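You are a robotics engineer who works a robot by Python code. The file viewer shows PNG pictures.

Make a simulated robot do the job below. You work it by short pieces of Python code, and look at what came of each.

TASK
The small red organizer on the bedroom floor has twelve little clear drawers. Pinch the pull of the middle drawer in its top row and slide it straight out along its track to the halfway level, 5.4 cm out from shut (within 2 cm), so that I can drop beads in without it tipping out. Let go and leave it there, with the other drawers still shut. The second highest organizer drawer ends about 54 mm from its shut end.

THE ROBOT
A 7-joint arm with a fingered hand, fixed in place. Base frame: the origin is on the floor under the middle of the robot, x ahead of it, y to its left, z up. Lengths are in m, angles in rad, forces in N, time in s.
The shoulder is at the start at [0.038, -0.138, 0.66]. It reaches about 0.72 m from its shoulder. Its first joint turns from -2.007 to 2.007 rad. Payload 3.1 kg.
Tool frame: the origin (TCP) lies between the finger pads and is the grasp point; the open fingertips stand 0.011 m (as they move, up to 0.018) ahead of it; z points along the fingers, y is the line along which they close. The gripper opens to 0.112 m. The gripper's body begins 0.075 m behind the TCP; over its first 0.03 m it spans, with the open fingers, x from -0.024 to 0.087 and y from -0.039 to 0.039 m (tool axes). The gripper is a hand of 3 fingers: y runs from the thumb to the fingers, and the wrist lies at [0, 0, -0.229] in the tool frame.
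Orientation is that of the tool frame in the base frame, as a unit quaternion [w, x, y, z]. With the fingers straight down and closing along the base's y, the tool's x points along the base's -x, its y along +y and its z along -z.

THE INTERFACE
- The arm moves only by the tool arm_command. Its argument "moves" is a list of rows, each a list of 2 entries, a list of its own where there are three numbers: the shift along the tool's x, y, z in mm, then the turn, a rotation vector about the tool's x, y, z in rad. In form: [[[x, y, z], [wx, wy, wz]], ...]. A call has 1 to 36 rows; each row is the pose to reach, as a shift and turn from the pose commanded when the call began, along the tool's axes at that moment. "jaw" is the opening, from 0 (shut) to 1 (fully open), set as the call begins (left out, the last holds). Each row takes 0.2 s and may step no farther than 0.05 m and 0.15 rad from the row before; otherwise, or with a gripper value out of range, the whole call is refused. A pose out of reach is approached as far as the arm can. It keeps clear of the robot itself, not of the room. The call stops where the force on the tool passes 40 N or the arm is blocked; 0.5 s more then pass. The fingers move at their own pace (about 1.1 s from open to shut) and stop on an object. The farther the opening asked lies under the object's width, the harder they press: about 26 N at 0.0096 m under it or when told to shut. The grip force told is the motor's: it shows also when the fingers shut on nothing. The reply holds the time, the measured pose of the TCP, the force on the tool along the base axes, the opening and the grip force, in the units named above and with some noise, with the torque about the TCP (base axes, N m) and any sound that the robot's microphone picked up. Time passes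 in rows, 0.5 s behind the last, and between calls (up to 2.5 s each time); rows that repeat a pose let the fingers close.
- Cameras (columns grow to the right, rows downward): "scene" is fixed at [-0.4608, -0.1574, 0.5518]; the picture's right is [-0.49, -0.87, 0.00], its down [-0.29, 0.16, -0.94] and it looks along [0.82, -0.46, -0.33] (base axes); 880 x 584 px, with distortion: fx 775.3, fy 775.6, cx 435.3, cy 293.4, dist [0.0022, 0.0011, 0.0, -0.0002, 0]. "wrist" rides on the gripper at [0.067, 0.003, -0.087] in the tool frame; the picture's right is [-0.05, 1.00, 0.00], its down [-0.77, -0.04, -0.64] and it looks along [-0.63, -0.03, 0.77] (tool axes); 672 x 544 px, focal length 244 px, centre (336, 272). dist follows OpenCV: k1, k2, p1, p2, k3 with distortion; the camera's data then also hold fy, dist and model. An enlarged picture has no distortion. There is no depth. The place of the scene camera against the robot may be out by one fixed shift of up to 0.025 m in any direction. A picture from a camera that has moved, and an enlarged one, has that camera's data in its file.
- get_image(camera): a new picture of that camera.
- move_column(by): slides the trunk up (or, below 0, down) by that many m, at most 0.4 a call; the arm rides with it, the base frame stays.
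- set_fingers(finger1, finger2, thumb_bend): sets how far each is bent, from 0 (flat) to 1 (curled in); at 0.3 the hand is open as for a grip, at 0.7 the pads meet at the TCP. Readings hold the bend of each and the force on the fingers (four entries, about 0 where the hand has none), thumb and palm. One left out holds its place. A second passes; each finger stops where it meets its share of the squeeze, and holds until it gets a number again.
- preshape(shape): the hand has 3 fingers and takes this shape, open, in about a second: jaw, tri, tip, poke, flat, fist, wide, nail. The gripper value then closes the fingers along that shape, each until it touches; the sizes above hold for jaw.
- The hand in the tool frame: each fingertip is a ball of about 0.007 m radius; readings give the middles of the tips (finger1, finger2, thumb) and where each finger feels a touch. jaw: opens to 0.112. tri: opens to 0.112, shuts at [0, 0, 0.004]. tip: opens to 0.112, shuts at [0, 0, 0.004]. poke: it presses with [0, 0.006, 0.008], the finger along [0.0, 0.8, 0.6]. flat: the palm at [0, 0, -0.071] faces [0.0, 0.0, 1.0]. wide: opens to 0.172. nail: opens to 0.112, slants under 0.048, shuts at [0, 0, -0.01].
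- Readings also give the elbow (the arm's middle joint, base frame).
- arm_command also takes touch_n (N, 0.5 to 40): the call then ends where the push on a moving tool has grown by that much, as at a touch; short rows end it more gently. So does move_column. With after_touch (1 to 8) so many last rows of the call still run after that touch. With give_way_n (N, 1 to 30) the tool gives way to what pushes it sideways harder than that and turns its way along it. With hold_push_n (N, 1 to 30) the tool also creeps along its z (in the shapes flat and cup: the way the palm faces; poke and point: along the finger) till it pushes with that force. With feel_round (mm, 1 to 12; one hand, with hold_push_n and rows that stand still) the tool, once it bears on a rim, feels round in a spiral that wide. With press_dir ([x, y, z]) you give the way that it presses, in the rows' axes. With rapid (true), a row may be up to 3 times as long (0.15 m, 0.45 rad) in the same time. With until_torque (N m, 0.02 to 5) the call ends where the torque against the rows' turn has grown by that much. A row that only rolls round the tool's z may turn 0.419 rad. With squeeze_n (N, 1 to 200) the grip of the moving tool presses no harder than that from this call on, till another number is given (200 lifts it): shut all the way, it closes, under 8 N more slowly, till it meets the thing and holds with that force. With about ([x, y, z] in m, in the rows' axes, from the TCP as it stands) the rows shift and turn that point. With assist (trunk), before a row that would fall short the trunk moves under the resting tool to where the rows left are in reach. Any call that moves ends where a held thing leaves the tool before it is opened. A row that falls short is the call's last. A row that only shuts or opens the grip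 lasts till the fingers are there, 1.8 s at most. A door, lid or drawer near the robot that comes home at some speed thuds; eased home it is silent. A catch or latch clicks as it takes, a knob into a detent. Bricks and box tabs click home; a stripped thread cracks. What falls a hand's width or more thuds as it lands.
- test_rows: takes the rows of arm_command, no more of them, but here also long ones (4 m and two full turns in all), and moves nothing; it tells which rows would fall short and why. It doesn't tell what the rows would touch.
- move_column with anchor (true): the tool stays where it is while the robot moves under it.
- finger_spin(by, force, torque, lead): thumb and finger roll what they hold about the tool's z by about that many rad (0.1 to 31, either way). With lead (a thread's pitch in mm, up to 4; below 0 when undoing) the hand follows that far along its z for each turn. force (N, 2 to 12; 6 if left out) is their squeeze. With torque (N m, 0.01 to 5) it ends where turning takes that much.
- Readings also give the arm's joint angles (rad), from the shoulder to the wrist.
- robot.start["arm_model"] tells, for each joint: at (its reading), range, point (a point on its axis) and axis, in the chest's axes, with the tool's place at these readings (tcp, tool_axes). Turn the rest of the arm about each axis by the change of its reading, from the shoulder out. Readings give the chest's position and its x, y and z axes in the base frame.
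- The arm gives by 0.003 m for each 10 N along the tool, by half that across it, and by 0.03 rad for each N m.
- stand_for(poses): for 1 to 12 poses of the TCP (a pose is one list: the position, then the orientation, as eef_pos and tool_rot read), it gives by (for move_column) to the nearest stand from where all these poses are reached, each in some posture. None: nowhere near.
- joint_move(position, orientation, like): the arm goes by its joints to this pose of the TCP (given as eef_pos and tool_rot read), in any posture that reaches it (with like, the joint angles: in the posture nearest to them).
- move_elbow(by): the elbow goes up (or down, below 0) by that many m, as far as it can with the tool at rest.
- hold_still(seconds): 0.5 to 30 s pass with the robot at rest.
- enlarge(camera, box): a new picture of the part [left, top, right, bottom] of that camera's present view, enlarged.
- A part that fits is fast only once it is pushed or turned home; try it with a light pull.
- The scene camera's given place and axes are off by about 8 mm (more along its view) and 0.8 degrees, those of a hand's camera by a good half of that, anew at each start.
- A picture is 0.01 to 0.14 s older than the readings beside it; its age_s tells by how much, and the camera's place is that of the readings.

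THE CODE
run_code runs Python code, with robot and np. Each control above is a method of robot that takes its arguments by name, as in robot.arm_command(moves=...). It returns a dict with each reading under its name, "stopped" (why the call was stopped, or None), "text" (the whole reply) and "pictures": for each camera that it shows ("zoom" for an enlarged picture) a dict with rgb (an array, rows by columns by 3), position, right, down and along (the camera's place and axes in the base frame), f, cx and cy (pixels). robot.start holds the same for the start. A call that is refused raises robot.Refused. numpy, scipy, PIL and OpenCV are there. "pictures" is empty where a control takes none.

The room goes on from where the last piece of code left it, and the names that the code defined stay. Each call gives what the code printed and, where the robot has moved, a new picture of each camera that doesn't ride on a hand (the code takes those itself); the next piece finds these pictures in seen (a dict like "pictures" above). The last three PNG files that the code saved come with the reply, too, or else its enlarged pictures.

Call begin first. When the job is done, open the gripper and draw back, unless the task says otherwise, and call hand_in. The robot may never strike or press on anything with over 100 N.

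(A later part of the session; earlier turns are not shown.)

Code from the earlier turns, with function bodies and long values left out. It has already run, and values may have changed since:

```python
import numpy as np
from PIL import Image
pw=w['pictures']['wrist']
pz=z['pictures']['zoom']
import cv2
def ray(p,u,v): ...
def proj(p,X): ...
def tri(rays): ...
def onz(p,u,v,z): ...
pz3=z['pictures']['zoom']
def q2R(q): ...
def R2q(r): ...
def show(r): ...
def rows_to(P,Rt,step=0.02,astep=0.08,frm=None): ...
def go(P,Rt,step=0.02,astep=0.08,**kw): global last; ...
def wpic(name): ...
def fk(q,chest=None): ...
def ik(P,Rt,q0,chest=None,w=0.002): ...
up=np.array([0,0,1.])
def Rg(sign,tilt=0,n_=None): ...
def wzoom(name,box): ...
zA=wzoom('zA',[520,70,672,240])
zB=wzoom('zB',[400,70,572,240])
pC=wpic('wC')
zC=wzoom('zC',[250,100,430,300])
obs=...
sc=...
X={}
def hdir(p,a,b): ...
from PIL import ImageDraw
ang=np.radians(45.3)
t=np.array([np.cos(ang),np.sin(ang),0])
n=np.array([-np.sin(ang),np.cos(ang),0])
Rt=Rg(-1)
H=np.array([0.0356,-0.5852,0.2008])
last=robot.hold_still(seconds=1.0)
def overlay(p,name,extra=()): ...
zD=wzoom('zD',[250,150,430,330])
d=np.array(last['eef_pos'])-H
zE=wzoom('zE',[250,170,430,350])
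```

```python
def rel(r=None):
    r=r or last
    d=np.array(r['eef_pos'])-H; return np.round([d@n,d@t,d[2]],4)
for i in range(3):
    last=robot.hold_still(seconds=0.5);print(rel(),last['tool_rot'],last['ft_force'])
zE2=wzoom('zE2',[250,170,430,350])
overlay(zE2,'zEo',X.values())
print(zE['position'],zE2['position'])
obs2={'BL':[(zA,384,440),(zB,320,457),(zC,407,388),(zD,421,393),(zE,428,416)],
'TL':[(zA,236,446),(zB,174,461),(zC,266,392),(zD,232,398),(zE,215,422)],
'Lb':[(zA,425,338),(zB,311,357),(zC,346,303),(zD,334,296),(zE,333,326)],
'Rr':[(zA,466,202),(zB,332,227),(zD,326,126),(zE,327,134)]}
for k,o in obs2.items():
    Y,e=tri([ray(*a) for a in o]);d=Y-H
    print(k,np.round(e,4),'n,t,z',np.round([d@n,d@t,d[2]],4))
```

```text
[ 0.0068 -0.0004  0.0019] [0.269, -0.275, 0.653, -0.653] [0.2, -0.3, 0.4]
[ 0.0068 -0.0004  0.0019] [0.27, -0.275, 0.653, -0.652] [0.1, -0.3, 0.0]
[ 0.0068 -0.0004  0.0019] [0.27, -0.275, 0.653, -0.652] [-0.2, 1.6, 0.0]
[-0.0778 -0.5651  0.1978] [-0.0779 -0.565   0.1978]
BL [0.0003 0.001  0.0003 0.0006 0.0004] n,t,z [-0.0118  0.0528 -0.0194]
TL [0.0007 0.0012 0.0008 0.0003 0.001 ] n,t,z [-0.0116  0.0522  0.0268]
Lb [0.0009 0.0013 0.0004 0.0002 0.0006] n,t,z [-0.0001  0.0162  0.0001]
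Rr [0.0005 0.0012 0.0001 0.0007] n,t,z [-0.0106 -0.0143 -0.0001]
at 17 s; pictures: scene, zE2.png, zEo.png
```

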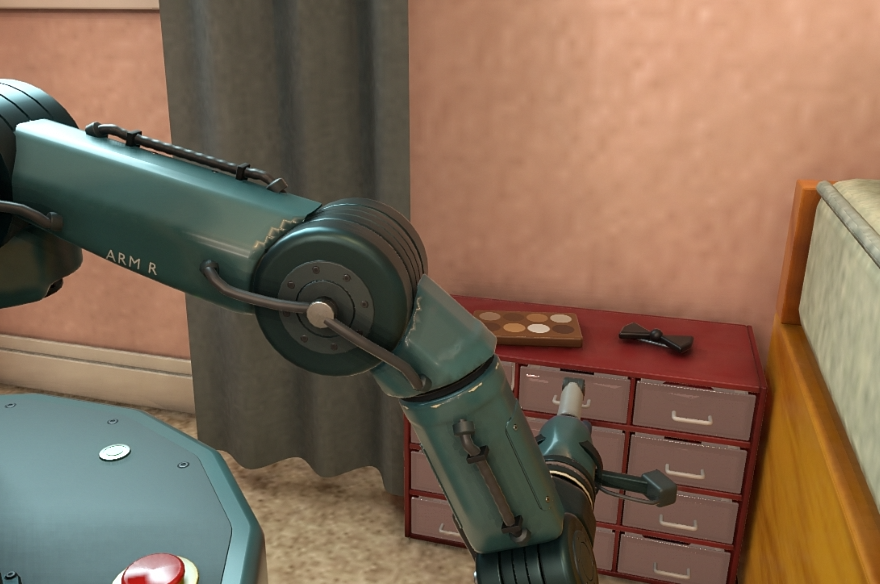

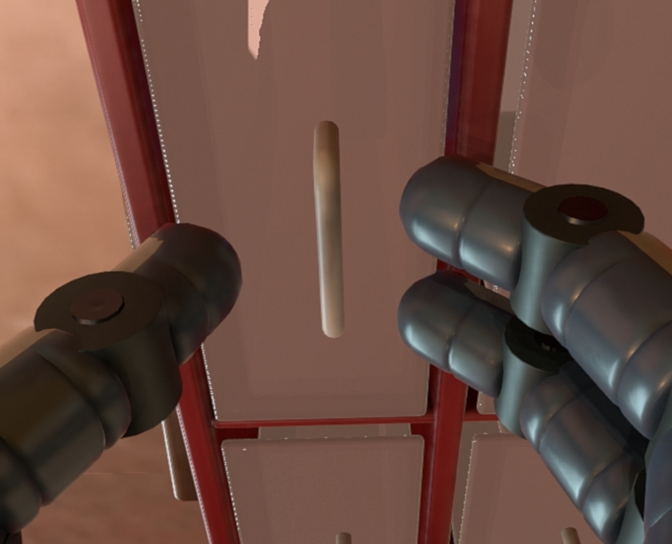

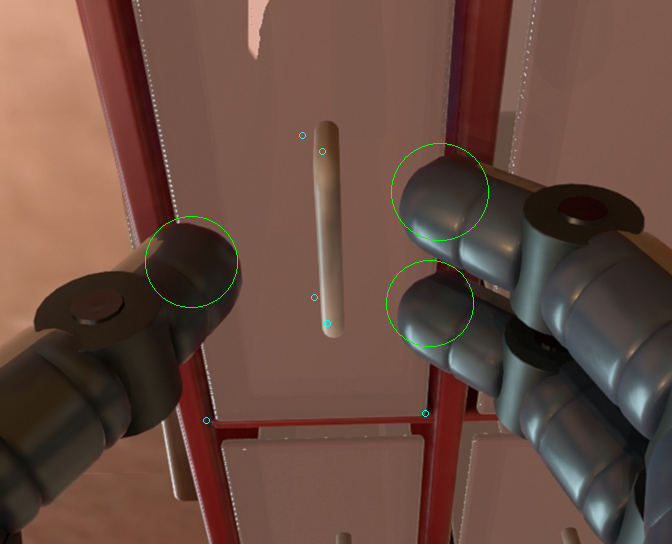

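```python
rows=[[[0,1.3*min(1,i/3),5.0*i/6],[0,0,0]] for i in range(1,7)]
last=robot.arm_command(moves=rows+[rows[-1]]*2,touch_n=2.0);show(last);print(rel())
zF=wzoom('zF',[250,170,430,350])
def camrel(p):
    d=p['position']-H; return np.round([d@n-0.087,d@t+0.067,d[2]+0.003],4)
print(camrel(zE2),camrel(zF))
```

```text
{'stopped': None, 'time': 19.5, 'eef_pos': [0.0345, -0.5829, 0.1996], 'tool_rot': [0.27, -0.273, 0.653, -0.652], 'ft_force': [-0.6, 0.7, 0.1], 'moment': [0.02, 0.02, 0.01], 'grip_width': 0.023, 'grasp_force': 0.1, 'joint angles': [1.391, 0.824, 1.688, 1.025, 1.691, 1.511, 0.417], 'elbow': [-0.0545, -0.3212, 0.3958], 'finger forces': [0.0, 0.0, 0.0, 0.0, 0.0, 0.0]}
[0.0024 0.0009 0.0001]
[0.0079 0.0015 0.0013] [0.002  0.0009 0.0014]
at 19 s; pictures: scene, zF.png
```

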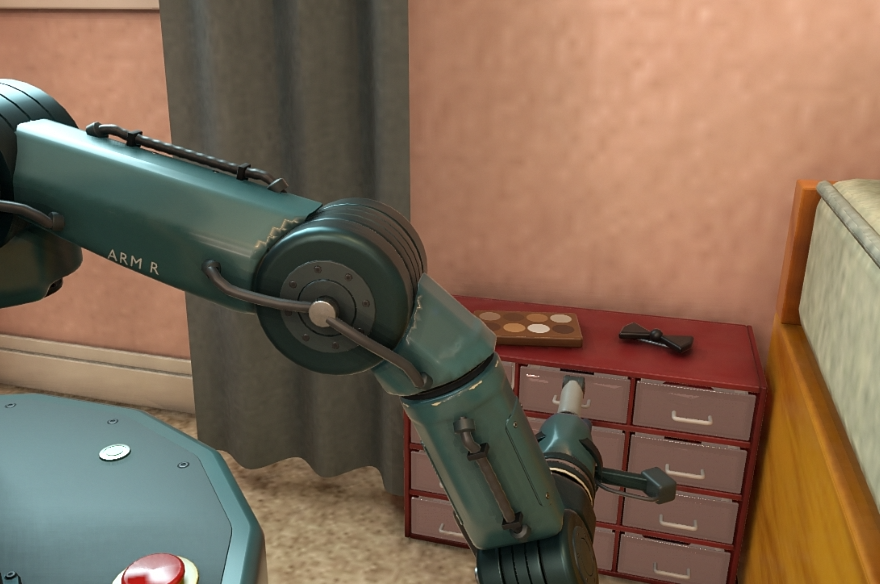

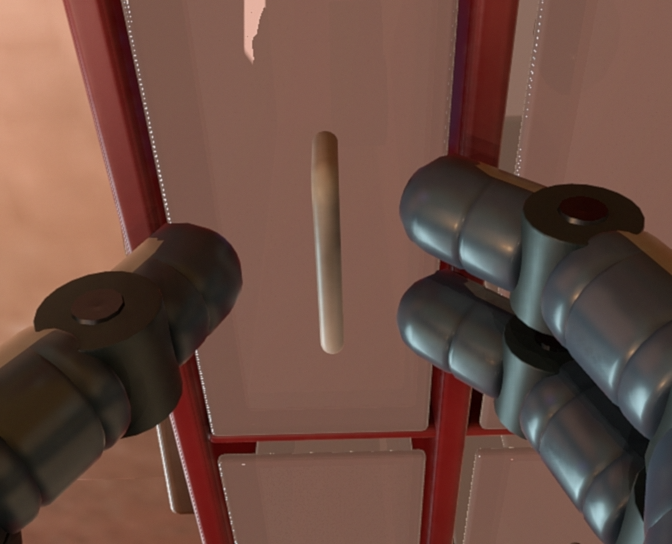

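```python
last=robot.arm_command(moves=[[[0,1.0,0],[0,0,0]]]*2);print(rel())
last=robot.arm_command(moves=[[[0,0,0],[0,0,0]]]*6,jaw=0.0,squeeze_n=7);print(last['text']);print(rel())
zG=wzoom('zG',[250,170,430,350]);print(camrel(zG))
pG=wpic('wG')
```

```text
[0.0022 0.0011 0.0004]
time: 22.3
eef_pos: [0.0345, -0.5826, 0.1997]
tool_rot: [0.27, -0.276, 0.653, -0.652]
ft_force: [-0.8, 1.0, -0.2]
mean force: [-0.34, 0.33, 0.1]
moment: [0.0, 0.0, 0.03]
grip_width: 0.0
grasp_force: 7.0
shape: jaw
bend: [0.72, 0.71, 0.7]
finger forces: [0.1, 0.0, 0.0, 0.1, 0.1, 0.0]
fingertips: [[0.0103, 0.0041, 0.0035], [-0.0098, 0.0042, 0.0042], [-0.0004, -0.002, 0.0021]]
joint angles: [1.395, 0.822, 1.691, 1.018, 1.691, 1.511, 0.419]
elbow: [-0.0533, -0.3226, 0.3955]
joints allow a turn about the tool's z of: [2.618, -3.84]
trunk travel left (down, up): [-0.035, 0.955]
chest position: [0.0011, -0.0012, 0.4556]
chest axes: [[1.0, 0.0, 0.0015], [0.0, 1.0, 0.0018], [-0.0015, -0.0018, 1.0]]
[0.0026 0.0011 0.0002]
[0.0027 0.0002 0.0008]
at 22 s; pictures: scene, zG.png, wG.png
```

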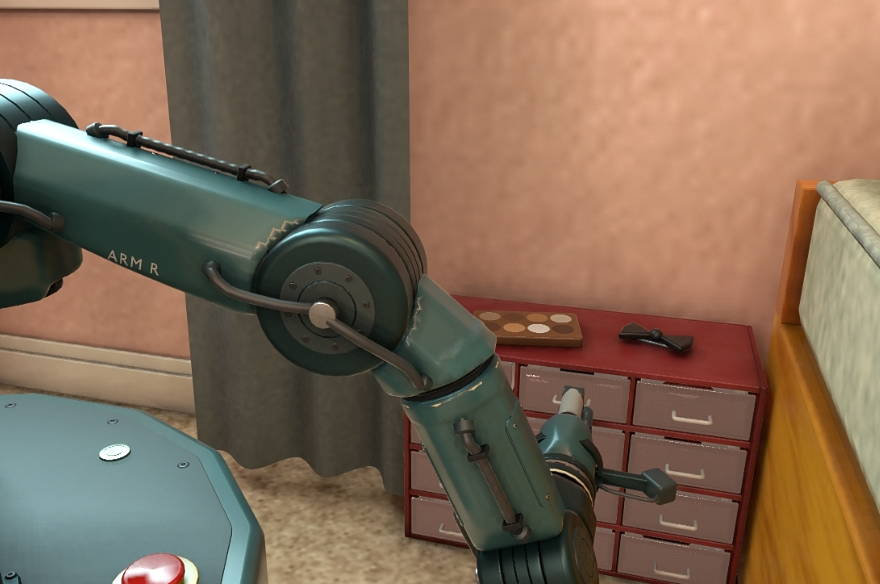

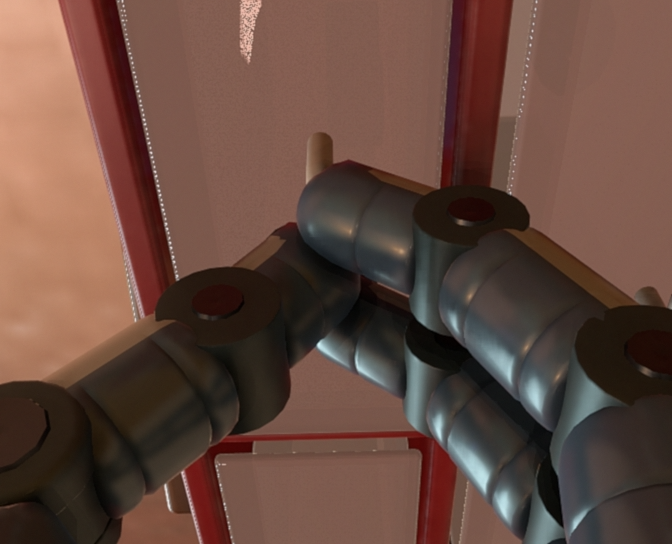

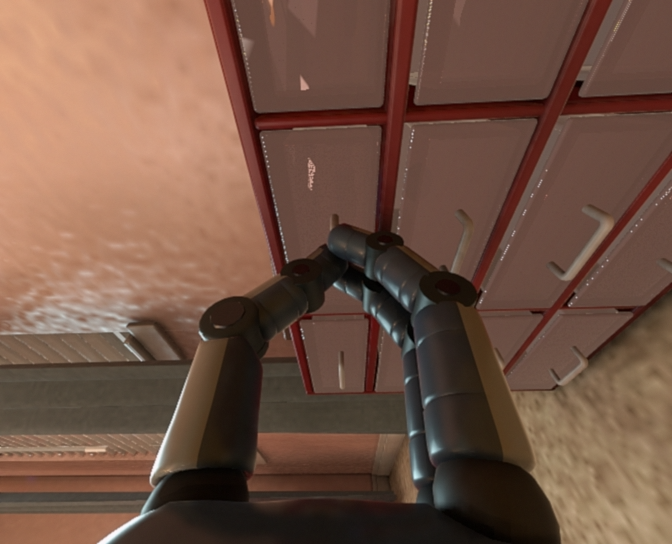

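```python
last=robot.arm_command(moves=[[[0,0,0],[0,0,0]]]*4,jaw=0.2);show(last)
def toolcam(p,r):
    Rm=q2R(r['tool_rot']).inv()
    return dict(position=Rm.apply(p['position']-np.array(r['eef_pos'])),right=Rm.apply(p['right']),down=Rm.apply(p['down']),along=Rm.apply(p['along']),f=p['f'],cx=p['cx'],cy=p['cy'])
tc=toolcam(pw,robot.start);print(tc)
def ov2(rgb,tc,tips,name,box,s=4):
    im=Image.fromarray(rgb).crop(box).resize(((box[2]-box[0])*s,(box[3]-box[1])*s),Image.BICUBIC);d=ImageDraw.Draw(im)
    for f in tips:
        f=np.array(f);dd=f-tc['position'];a=np.cross(dd,[0,0,1]);a/=np.linalg.norm(a);b=np.cross(dd,a);b/=np.linalg.norm(b)
        pts=[tuple((proj(tc,f+0.007*(a*np.cos(k)+b*np.sin(k)))-box[:2])*s) for k in np.linspace(0,2*np.pi,40)]
        d.line(pts,fill=(0,255,0))
    im.save(name+'.png')
ov2(pw['rgb'],tc,robot.start['fingertips'],'o1',(140,200,560,330),3)
ov2(pC['rgb'],tc,[[0.0105,0.0313,0.004],[-0.0096,0.0316,0.0045],[-0.0007,-0.0332,0.0046]],'o2',(200,200,480,330),4)
```

```text
{'stopped': None, 'time': 23.9, 'eef_pos': [0.0348, -0.5828, 0.1999], 'tool_rot': [0.269, -0.275, 0.653, -0.652], 'ft_force': [0.4, -0.4, -0.7], 'moment': [-0.04, -0.01, -0.01], 'grip_width': 0.0232, 'grasp_force': 0.1, 'joint angles': [1.395, 0.822, 1.691, 1.018, 1.693, 1.511, 0.419], 'elbow': [-0.0551, -0.3209, 0.394], 'finger forces': [0.0, 0.0, 0.0, 0.0, 0.0, 0.1]}
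{'position': array([ 0.06612768,  0.00477232, -0.08622306]), 'right': array([-4.50027120e-02,  9.99002712e-01, -3.11994576e-04]), 'down': array([-0.77177133, -0.03492867, -0.63492886]), 'along': array([-0.63425619, -0.02834381,  0.77251491]), 'f': 243.5, 'cx': 336.0, 'cy': 272.0}
at 24 s; pictures: scene, o1.png, o2.png
```

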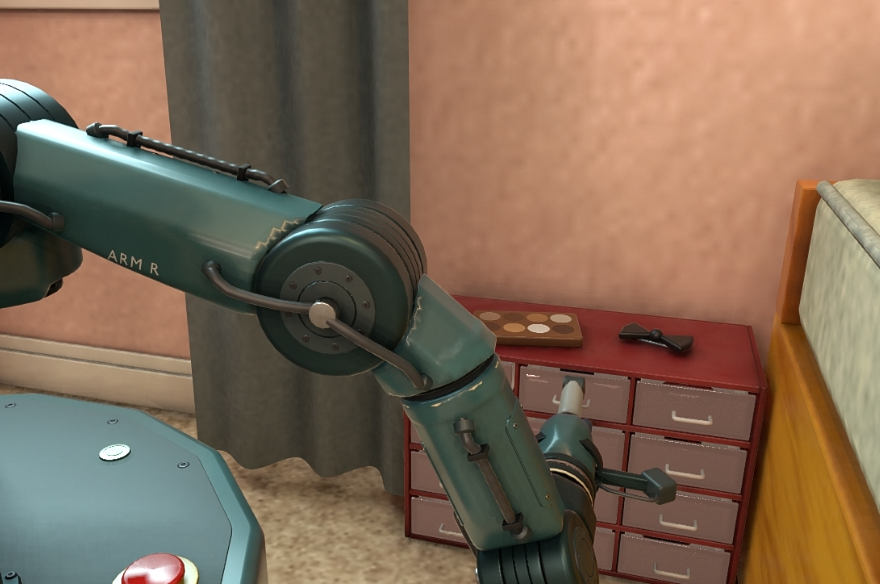

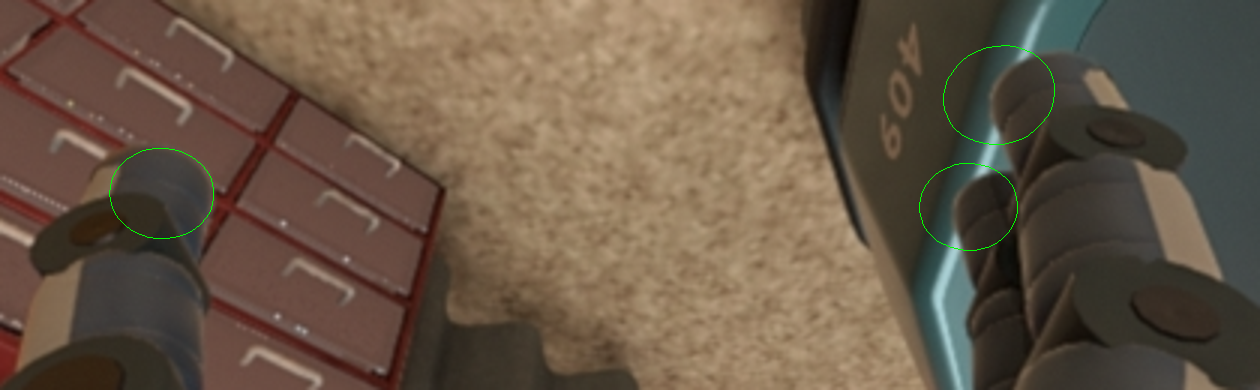

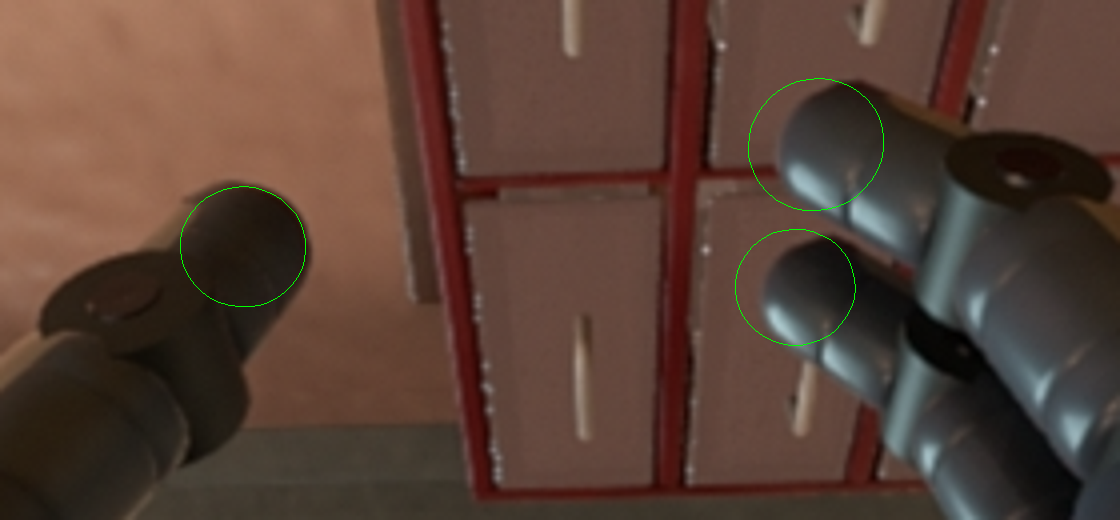

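```python
last=robot.arm_command(moves=[[[-2,0,1.5],[0,0,0]],[[-4,0,3],[0,0,0]],[[-4,0,3],[0,0,0]]],touch_n=2.0);print(rel(),last['finger forces'],last['stopped'])
for i in range(7):
    if max(last['finger forces'])>0.3 or last['stopped']: break
    last=robot.arm_command(moves=[[[0,0,1.0],[0,0,0]]]*3,touch_n=2.0);print(rel(),last['finger forces'],last.get('mean force'),last['stopped'])
print(last['text'])
zH=wzoom('zH',[250,170,430,350]);print(camrel(zH))
```

```text
[0.0002 0.0047 0.0001] [0.0, 0.1, 0.0, 0.0, 0.1, 0.0] None
[-0.0007  0.0052 -0.0004] [0.1, 0.0, 0.1, 0.0, 0.0, 0.0] [0.27, 0.23, -0.18] None
[-0.0024  0.0041 -0.0004] [0.0, 0.2, 0.0, 0.0, 0.0, 0.1] [-0.09, 0.01, -0.22] None
[-0.0038  0.0058 -0.0022] [0.0, 0.0, 0.1, 0.1, 0.0, 0.0] [0.28, -0.14, 0.11] None
[-0.0041  0.0049 -0.0012] [0.1, 0.1, 0.0, 0.0, 0.1, 0.0] [0.23, -0.18, 0.2] None
[-0.0055  0.0043  0.0001] [0.0, 0.0, 0.1, 0.1, 0.0, 0.0] [0.44, -0.13, 0.17] None
[-0.0063  0.0046 -0.0016] [0.0, 0.0, 0.0, 0.0, 0.0, 0.0] [-0.22, -0.49, 0.49] None
[-0.0074  0.0048 -0.0004] [0.4, 0.0, 0.1, 0.1, 0.0, 0.1] [-0.32, -0.11, -0.55] None
time: 30.3
eef_pos: [0.0442, -0.587, 0.1991]
tool_rot: [0.269, -0.276, 0.654, -0.651]
ft_force: [0.6, 0.6, 0.1]
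mean force: [-0.32, -0.11, -0.55]
moment: [0.05, 0.01, -0.05]
grip_width: 0.0233
grasp_force: 0.0
shape: jaw
bend: [0.62, 0.62, 0.61]
finger forces: [0.4, 0.0, 0.1, 0.1, 0.0, 0.1]
fingertips: [[0.0101, 0.018, 0.0029], [-0.0096, 0.0184, 0.0041], [-0.0001, -0.0193, 0.0032]]
touch: [[0.0118, 0.017, 0.0117], -, -]
joint angles: [1.375, 0.815, 1.695, 1.019, 1.714, 1.501, 0.415]
elbow: [-0.0464, -0.3235, 0.3922]
joints allow a turn about the tool's z of: [2.793, -3.84]
trunk travel left (down, up): [-0.035, 0.955]
chest position: [0.0012, -0.0012, 0.4556]
chest axes: [[1.0, 0.0, 0.0014], [0.0, 1.0, 0.0017], [-0.0014, -0.0017, 1.0]]
[-0.0069  0.0052  0.0008]
at 30 s; pictures: scene, zH.png
```

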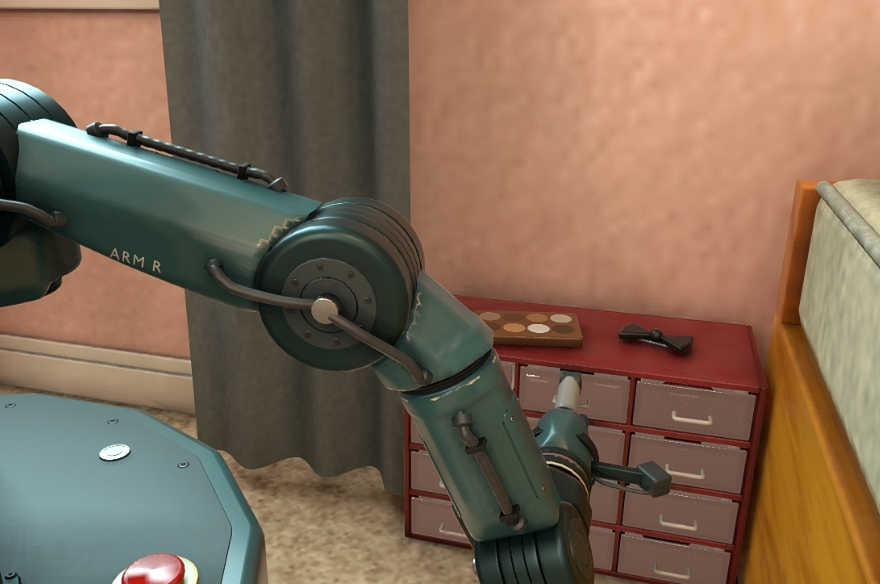

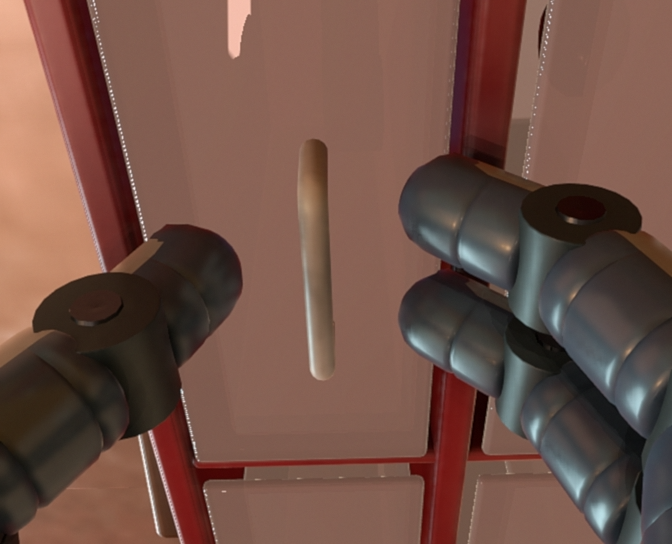

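```python
last=robot.arm_command(moves=[[[0,0,-1.5],[0,0,0]]]*2);print(rel(),last['finger forces'])
last=robot.arm_command(moves=[[[0,0,0],[0,0,0]]]*6,jaw=0.0,squeeze_n=7);print(last['text']);print(rel())
zI=wzoom('zI',[250,170,430,350]);print(camrel(zI))
pI=wpic('wI')
```

```text
[-0.0066  0.0047 -0.0014] [0.1, 0.1, 0.1, 0.0, 0.1, 0.0]
time: 33.0
eef_pos: [0.0435, -0.5865, 0.1979]
tool_rot: [0.269, -0.276, 0.654, -0.651]
ft_force: [-0.5, 1.3, -0.3]
mean force: [0.12, 0.24, -0.12]
moment: [0.05, 0.01, 0.01]
grip_width: 0.0004
grasp_force: 6.6
shape: jaw
bend: [0.71, 0.71, 0.69]
finger forces: [4.9, 3.1, 0.0, 0.0, 5.4, 0.1]
fingertips: [[0.0096, 0.0064, 0.0041], [-0.0094, 0.005, 0.0039], [-0.0001, -0.0079, 0.0037]]
touch: [[0.01, 0.0021, 0.0056], [-0.0086, 0.0007, 0.0019], [0.0005, -0.0017, 0.0007]]
joint angles: [1.374, 0.82, 1.691, 1.025, 1.712, 1.503, 0.412]
elbow: [-0.0479, -0.3254, 0.3947]
joints allow a turn about the tool's z of: [2.793, -3.84]
trunk travel left (down, up): [-0.035, 0.955]
chest position: [0.0012, -0.0013, 0.4556]
chest axes: [[1.0, 0.0, 0.0014], [0.0, 1.0, 0.0019], [-0.0014, -0.0019, 1.0]]
[-0.0065  0.0046 -0.0016]
[-0.0057  0.0054 -0.0001]
at 33 s; pictures: scene, zI.png, wI.png
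```

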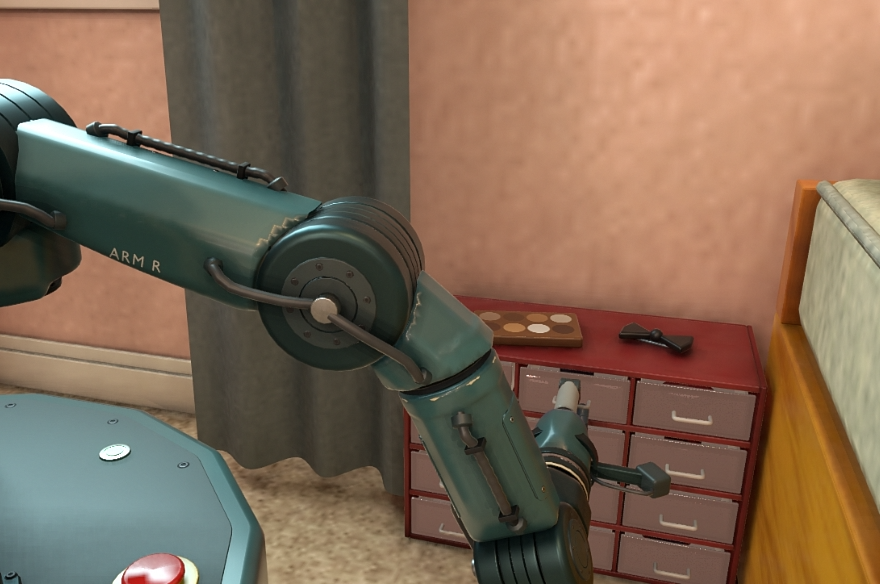

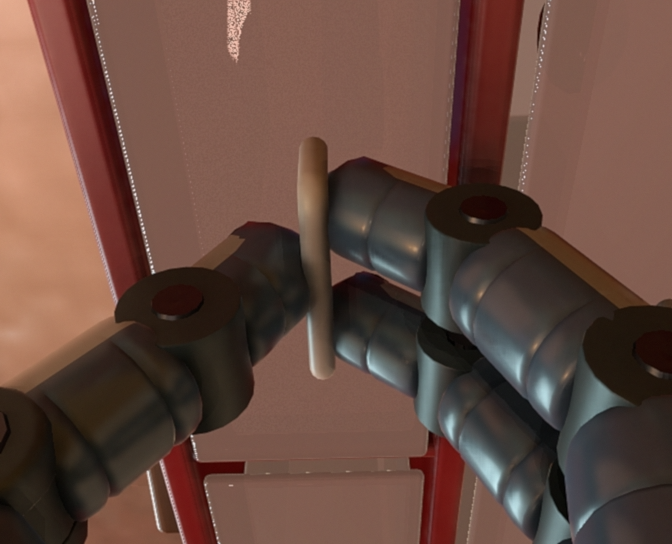

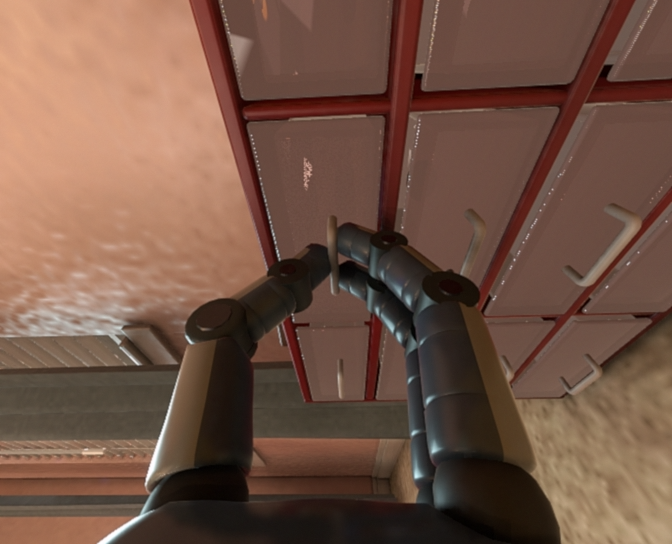

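```python
g0=last
dirn=q2R(last['tool_rot']).inv().apply(n);print(dirn)
rows=[[(dirn*1.5*i).tolist(),[0,0,0]] for i in range(1,11)]
last=robot.arm_command(moves=rows+[rows[-1]]*2,touch_n=6);print(last['text']);print(rel()-rel(g0))
pJ=wpic('wJ');print(camrel(pJ)-camrel(pI))
```

```text
[-6.08821776e-04  7.72523264e-03 -9.99969975e-01]
time: 35.6
eef_pos: [0.0322, -0.5757, 0.1998]
tool_rot: [0.269, -0.276, 0.654, -0.651]
ft_force: [-0.4, 0.5, -1.3]
mean force: [-0.44, -0.26, 0.36]
moment: [0.05, 0.03, -0.04]
grip_width: 0.0002
grasp_force: 7.3
shape: jaw
bend: [0.7, 0.71, 0.69]
finger forces: [5.4, 3.6, 0.1, 0.0, 5.2, 0.0]
fingertips: [[0.0096, 0.0064, 0.0041], [-0.0094, 0.005, 0.0039], [-0.0004, -0.0072, 0.0036]]
touch: [[0.01, 0.0028, 0.0056], [-0.0089, 0.0026, 0.0029], [-0.0008, -0.0022, 0.0018]]
joint angles: [1.382, 0.853, 1.681, 1.056, 1.676, 1.522, 0.394]
elbow: [-0.0583, -0.3205, 0.4005]
joints allow a turn about the tool's z of: [2.793, -3.84]
trunk travel left (down, up): [-0.035, 0.955]
chest position: [0.0011, -0.0013, 0.4556]
chest axes: [[1.0, 0.0, 0.0014], [0.0, 1.0, 0.0019], [-0.0014, -0.0019, 1.0]]
[ 0.0156 -0.0002  0.0019]
[0.0143 0.0009 0.0013]
at 36 s; pictures: scene, wJ.png
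```

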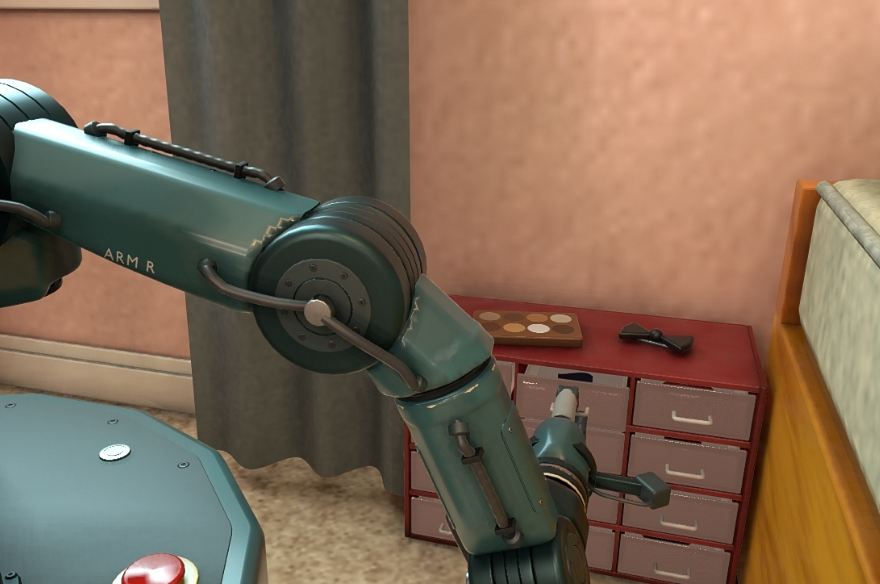

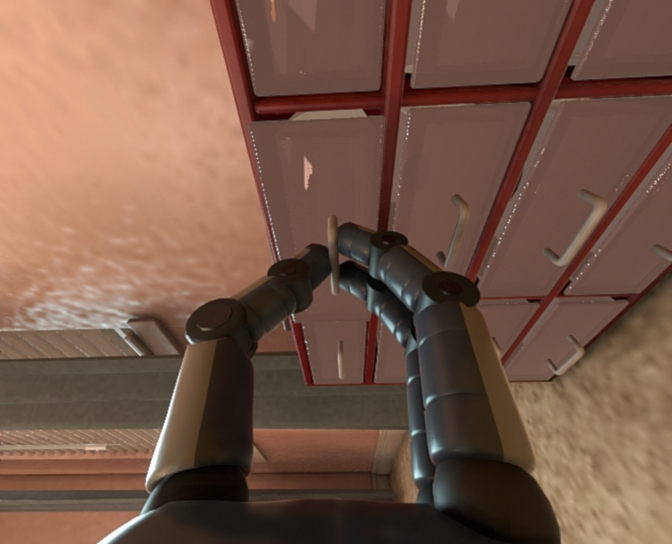

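```python
rows=[[(dirn*39*i/20).tolist(),[0,0,0]] for i in range(1,21)]
last=robot.arm_command(moves=rows+[rows[-1]]*2,touch_n=6);print(last['text']);print(rel()-rel(g0))
pK=wpic('wK');print(camrel(pK)-camrel(pI))
```

```text
time: 40.2
eef_pos: [0.0058, -0.5479, 0.1989]
tool_rot: [0.269, -0.276, 0.654, -0.651]
ft_force: [-0.1, -0.4, 0.0]
mean force: [0.18, -0.5, -0.18]
moment: [0.03, 0.01, -0.01]
grip_width: 0.0005
grasp_force: 6.9
shape: jaw
bend: [0.71, 0.71, 0.69]
finger forces: [5.4, 4.4, 0.0, 0.1, 6.3, 0.1]
fingertips: [[0.0096, 0.0064, 0.0041], [-0.0094, 0.005, 0.0039], [-0.0007, -0.0083, 0.0026]]
touch: [[0.0096, 0.0022, 0.0051], [-0.0094, 0.0022, 0.0044], [-0.0001, -0.0015, 0.0007]]
joint angles: [1.415, 0.922, 1.663, 1.11, 1.581, 1.562, 0.36]
elbow: [-0.0803, -0.3058, 0.3975]
joints allow a turn about the tool's z of: [2.793, -3.84]
trunk travel left (down, up): [-0.035, 0.955]
chest position: [0.0011, -0.0012, 0.4556]
chest axes: [[1.0, 0.0, 0.0016], [0.0, 1.0, 0.0017], [-0.0016, -0.0017, 1.0]]
[0.0539 0.001  0.001 ]
[ 0.0525 -0.0006 -0.0005]
at 40 s; pictures: scene, wK.png
```

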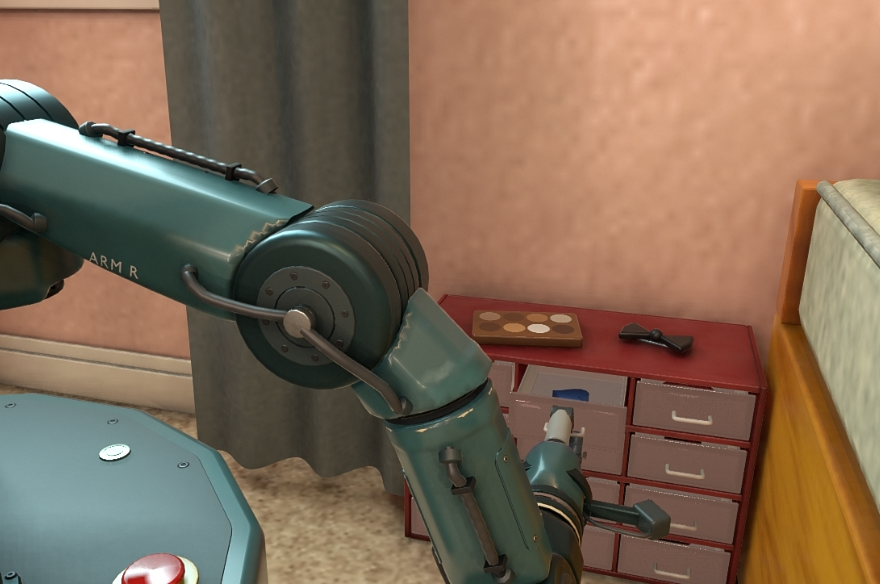

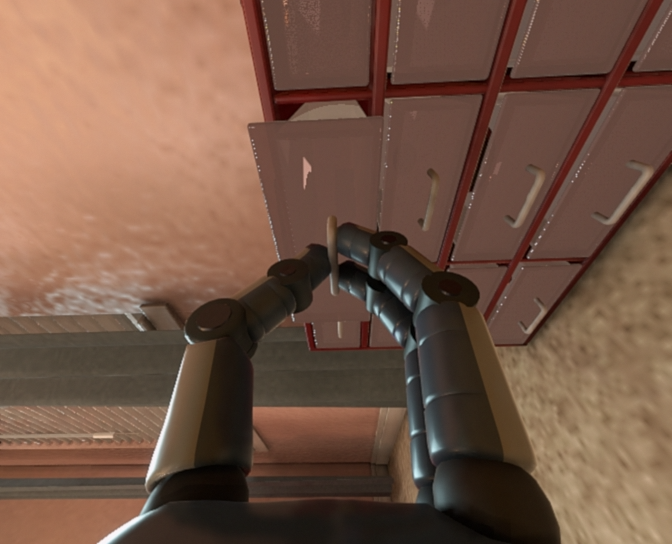

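```python
last=robot.arm_command(moves=[[[0,0,0],[0,0,0]]]*6,jaw=0.2);show(last)
pL=wpic('wL')
if last['grip_width']>0.018 and max(last['finger forces'])<0.4:
    rows=[[(dirn*4*i).tolist(),[0,0,0]] for i in range(1,13)]
    print(robot.test_rows(moves=rows)['text'])
    last=robot.arm_command(moves=rows+[rows[-1]],touch_n=4);show(last);print(rel()-rel(g0))
    pM=wpic('wM'); zM=wzoom('zM',[240,90,440,320])
```

```text
{'stopped': None, 'time': 42.4, 'eef_pos': [0.0057, -0.5482, 0.1985], 'tool_rot': [0.269, -0.275, 0.653, -0.652], 'ft_force': [-1.0, 0.2, -0.1], 'moment': [0.0, -0.02, -0.05], 'grip_width': 0.0232, 'grasp_force': 0.1, 'joint angles': [1.419, 0.918, 1.667, 1.105, 1.581, 1.562, 0.361], 'elbow': [-0.0803, -0.3058, 0.3975], 'finger forces': [0.1, 0.0, 0.0, 0.0, 0.0, 0.1]}
every row is in reach
fingertips at the last pose, as now bent (base frame): [[-0.034, -0.524, 0.18], [-0.02, -0.51, 0.18], [-0.027, -0.517, 0.217]]
{'stopped': None, 'time': 45.5, 'eef_pos': [-0.0282, -0.5153, 0.1971], 'tool_rot': [0.269, -0.275, 0.653, -0.652], 'ft_force': [-0.7, 0.4, 0.0], 'moment': [0.0, 0.01, -0.03], 'grip_width': 0.0232, 'grasp_force': 0.1, 'joint angles': [1.478, 0.983, 1.658, 1.138, 1.464, 1.604, 0.335], 'elbow': [-0.108, -0.2822, 0.4032], 'finger forces': [0.0, 0.1, 0.1, 0.0, 0.0, 0.1]}
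[ 0.101   0.0002 -0.0008]
at 46 s; pictures: scene, wL.png, wM.png, zM.png
```

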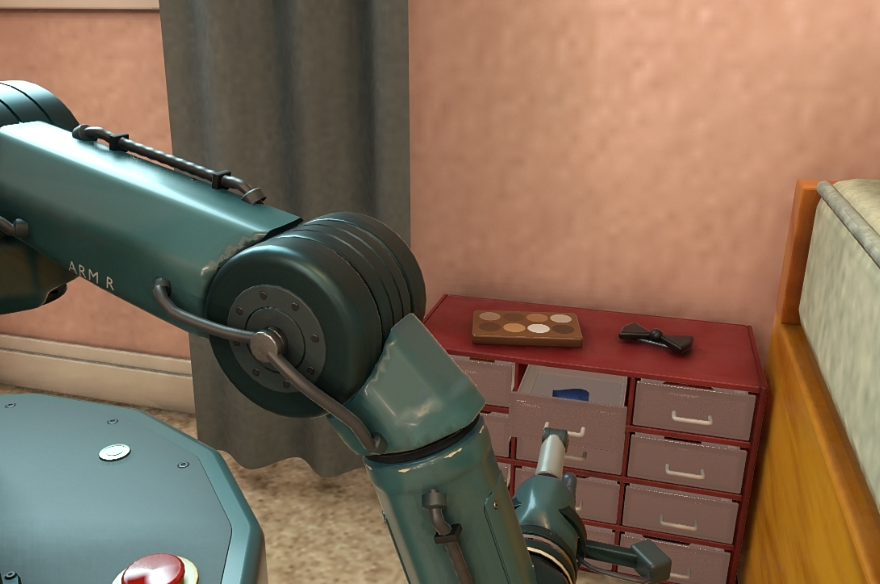

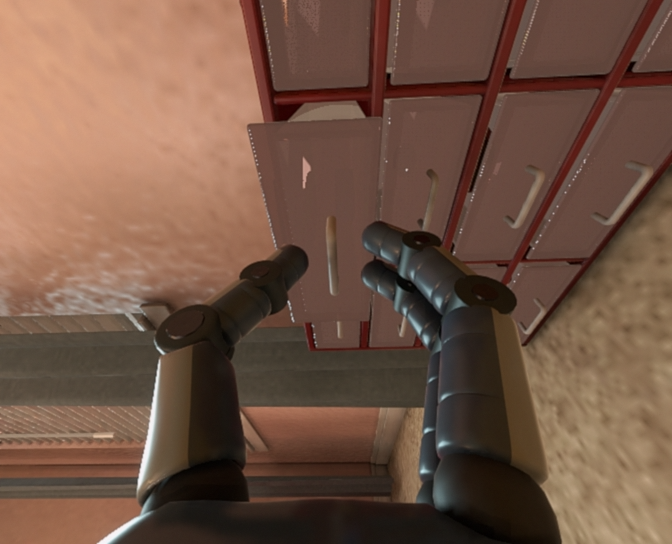

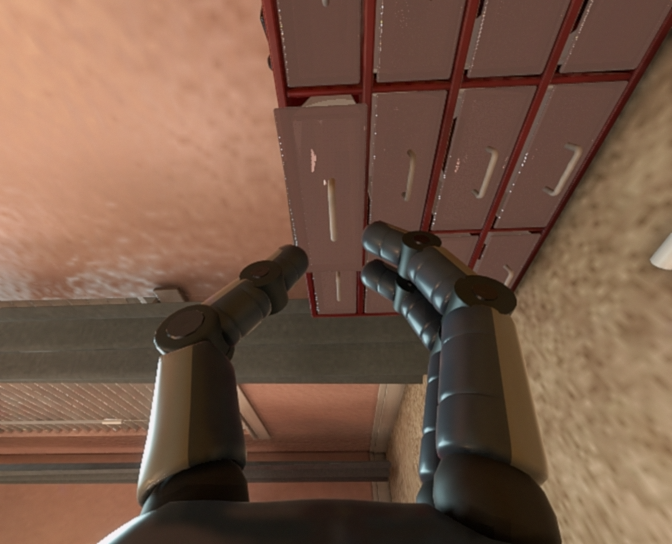

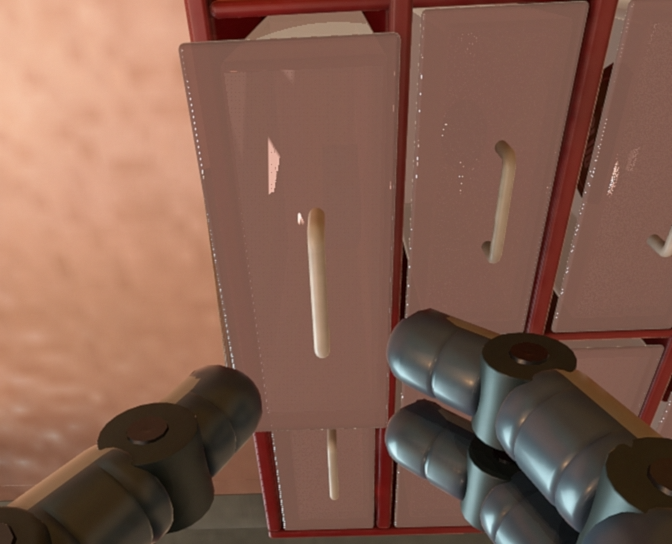

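```python
last=robot.move_column(by=0.12);show(last)
zN=wzoom('zN',[400,60,620,300])
last=robot.move_column(by=0.14);show(last)
last=robot.arm_command(moves=[[[0,0,0],[0,0,0]]]*6,jaw=1.0,squeeze_n=200);show(last)
last=robot.hold_still(seconds=3)
pz4=robot.enlarge(camera='scene',box=[390,280,790,584])['pictures']['zoom']
Image.fromarray(pz4['rgb']).save('z4.png')
```

```text
{'stopped': None, 'time': 47.5, 'eef_pos': [-0.0295, -0.5133, 0.3176], 'tool_rot': [0.269, -0.275, 0.653, -0.652], 'ft_force': [-0.3, -0.5, 0.0], 'moment': [-0.01, 0.0, -0.02], 'grip_width': 0.0232, 'grasp_force': 0.0, 'joint angles': [1.485, 0.976, 1.679, 1.114, 1.464, 1.606, 0.339], 'elbow': [-0.1057, -0.2849, 0.5213], 'finger forces': [0.0, 0.0, 0.0, 0.0, 0.0, 0.1]}
{'stopped': None, 'time': 49.6, 'eef_pos': [-0.0292, -0.5139, 0.4567], 'tool_rot': [0.27, -0.275, 0.653, -0.652], 'ft_force': [-0.3, -0.3, 0.3], 'moment': [-0.01, 0.0, 0.03], 'grip_width': 0.0232, 'grasp_force': 0.0, 'joint angles': [1.48, 0.981, 1.658, 1.136, 1.464, 1.606, 0.335], 'elbow': [-0.1058, -0.2841, 0.6624], 'finger forces': [0.0, 0.0, 0.0, 0.0, 0.0, 0.1]}
{'stopped': None, 'time': 51.7, 'eef_pos': [-0.0301, -0.5145, 0.4572], 'tool_rot': [0.27, -0.275, 0.653, -0.652], 'ft_force': [-0.5, -0.1, 0.6], 'moment': [0.0, 0.01, 0.01], 'grip_width': 0.1106, 'grasp_force': 0.1, 'joint angles': [1.48, 0.983, 1.656, 1.138, 1.464, 1.606, 0.335], 'elbow': [-0.1058, -0.2841, 0.6624], 'finger forces': [0.0, 0.0, 0.0, 0.0, 0.1, 0.0]}
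at 55 s; pictures: scene, zN.png, z4.png
```

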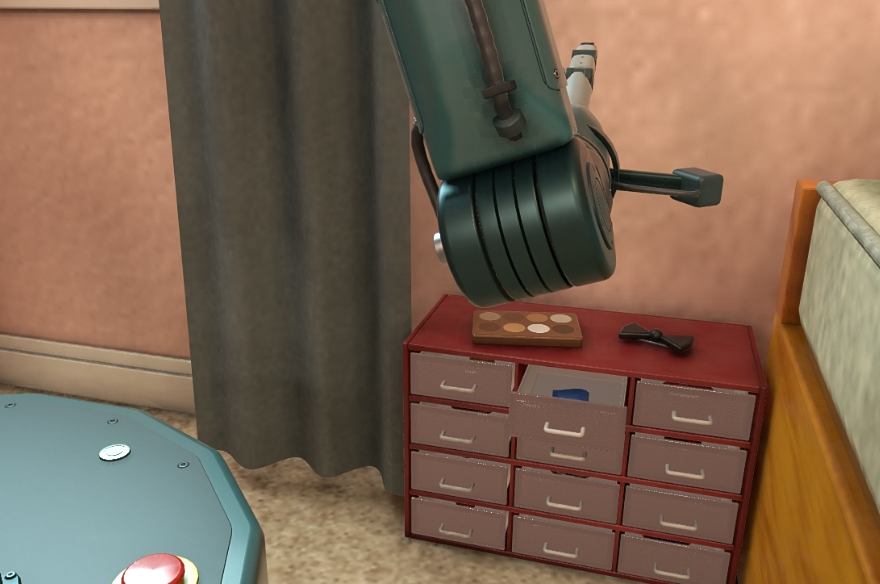

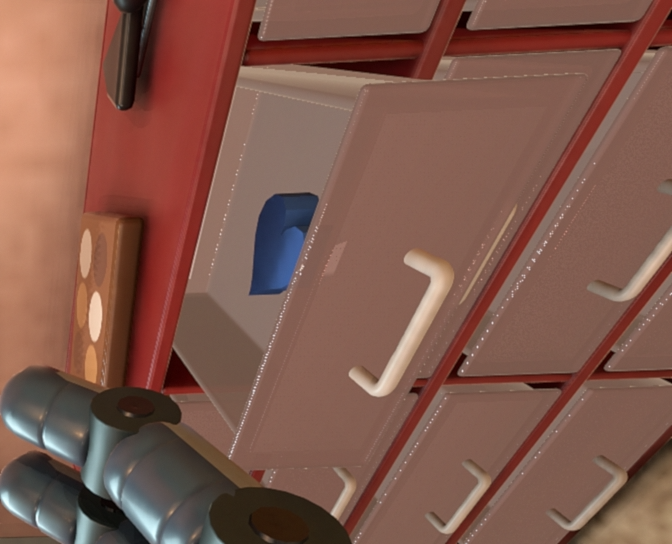

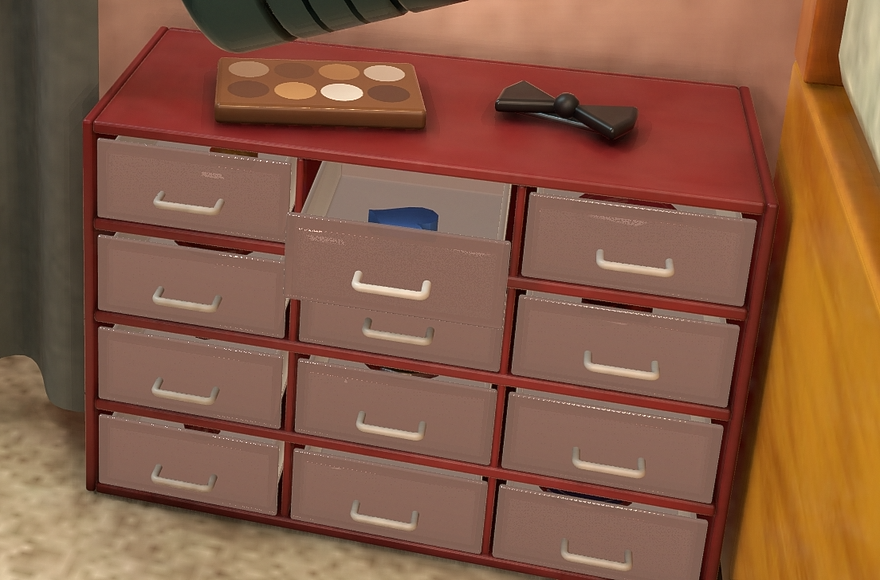

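```python
for k,o in {'TR':[(zM,180,44),(zN,362,85)],'TL':[(zM,235,431),(zN,228,465)],'Lb':[(zM,322,350),(zN,381,386)],'Rr':[(zM,316,216),(zN,413,259)]}.items():
    Y,e=tri([ray(*a) for a in o]);d=Y-X[k]
    print(k,np.round(e,4),'travel n,t,z',np.round([d@n,d@t,d[2]],4))
a=cv2.GaussianBlur(pz['rgb'],(5,5),0).astype(int);b=cv2.GaussianBlur(pz4['rgb'],(5,5),0).astype(int)
Image.fromarray(np.clip(np.abs(a-b)*3,0,255).astype('uint8')).save('diff.png')
```

```text
TR [0.0006 0.0006] travel n,t,z [ 0.0528  0.0008 -0.0012]
TL [0.0011 0.0011] travel n,t,z [ 0.0566 -0.0023 -0.0004]
Lb [0.0007 0.0007] travel n,t,z [ 0.0535  0.0009 -0.0016]
Rr [0.0002 0.0002] travel n,t,z [ 0.0503  0.0016 -0.0041]
at 55 s; pictures: diff.png
```

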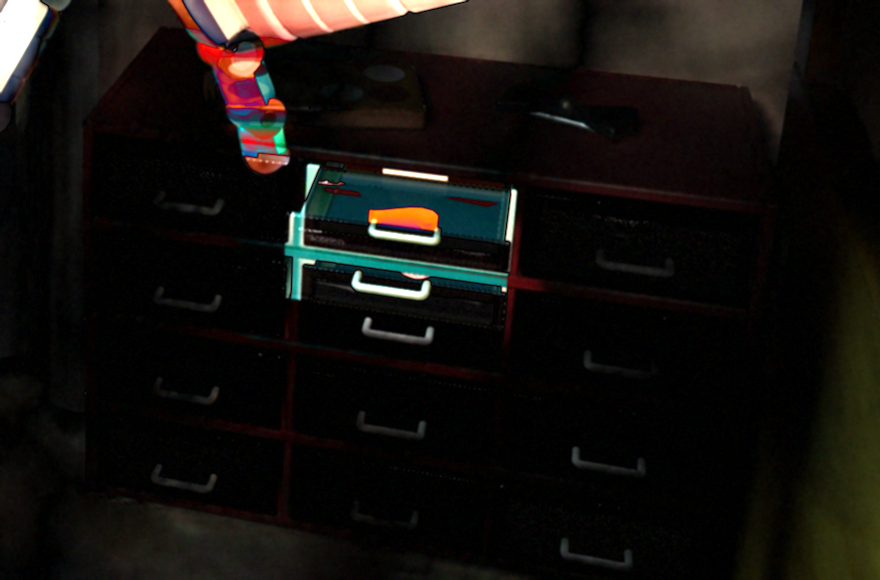

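Request:
hand_in()

```text
Handed in.
```

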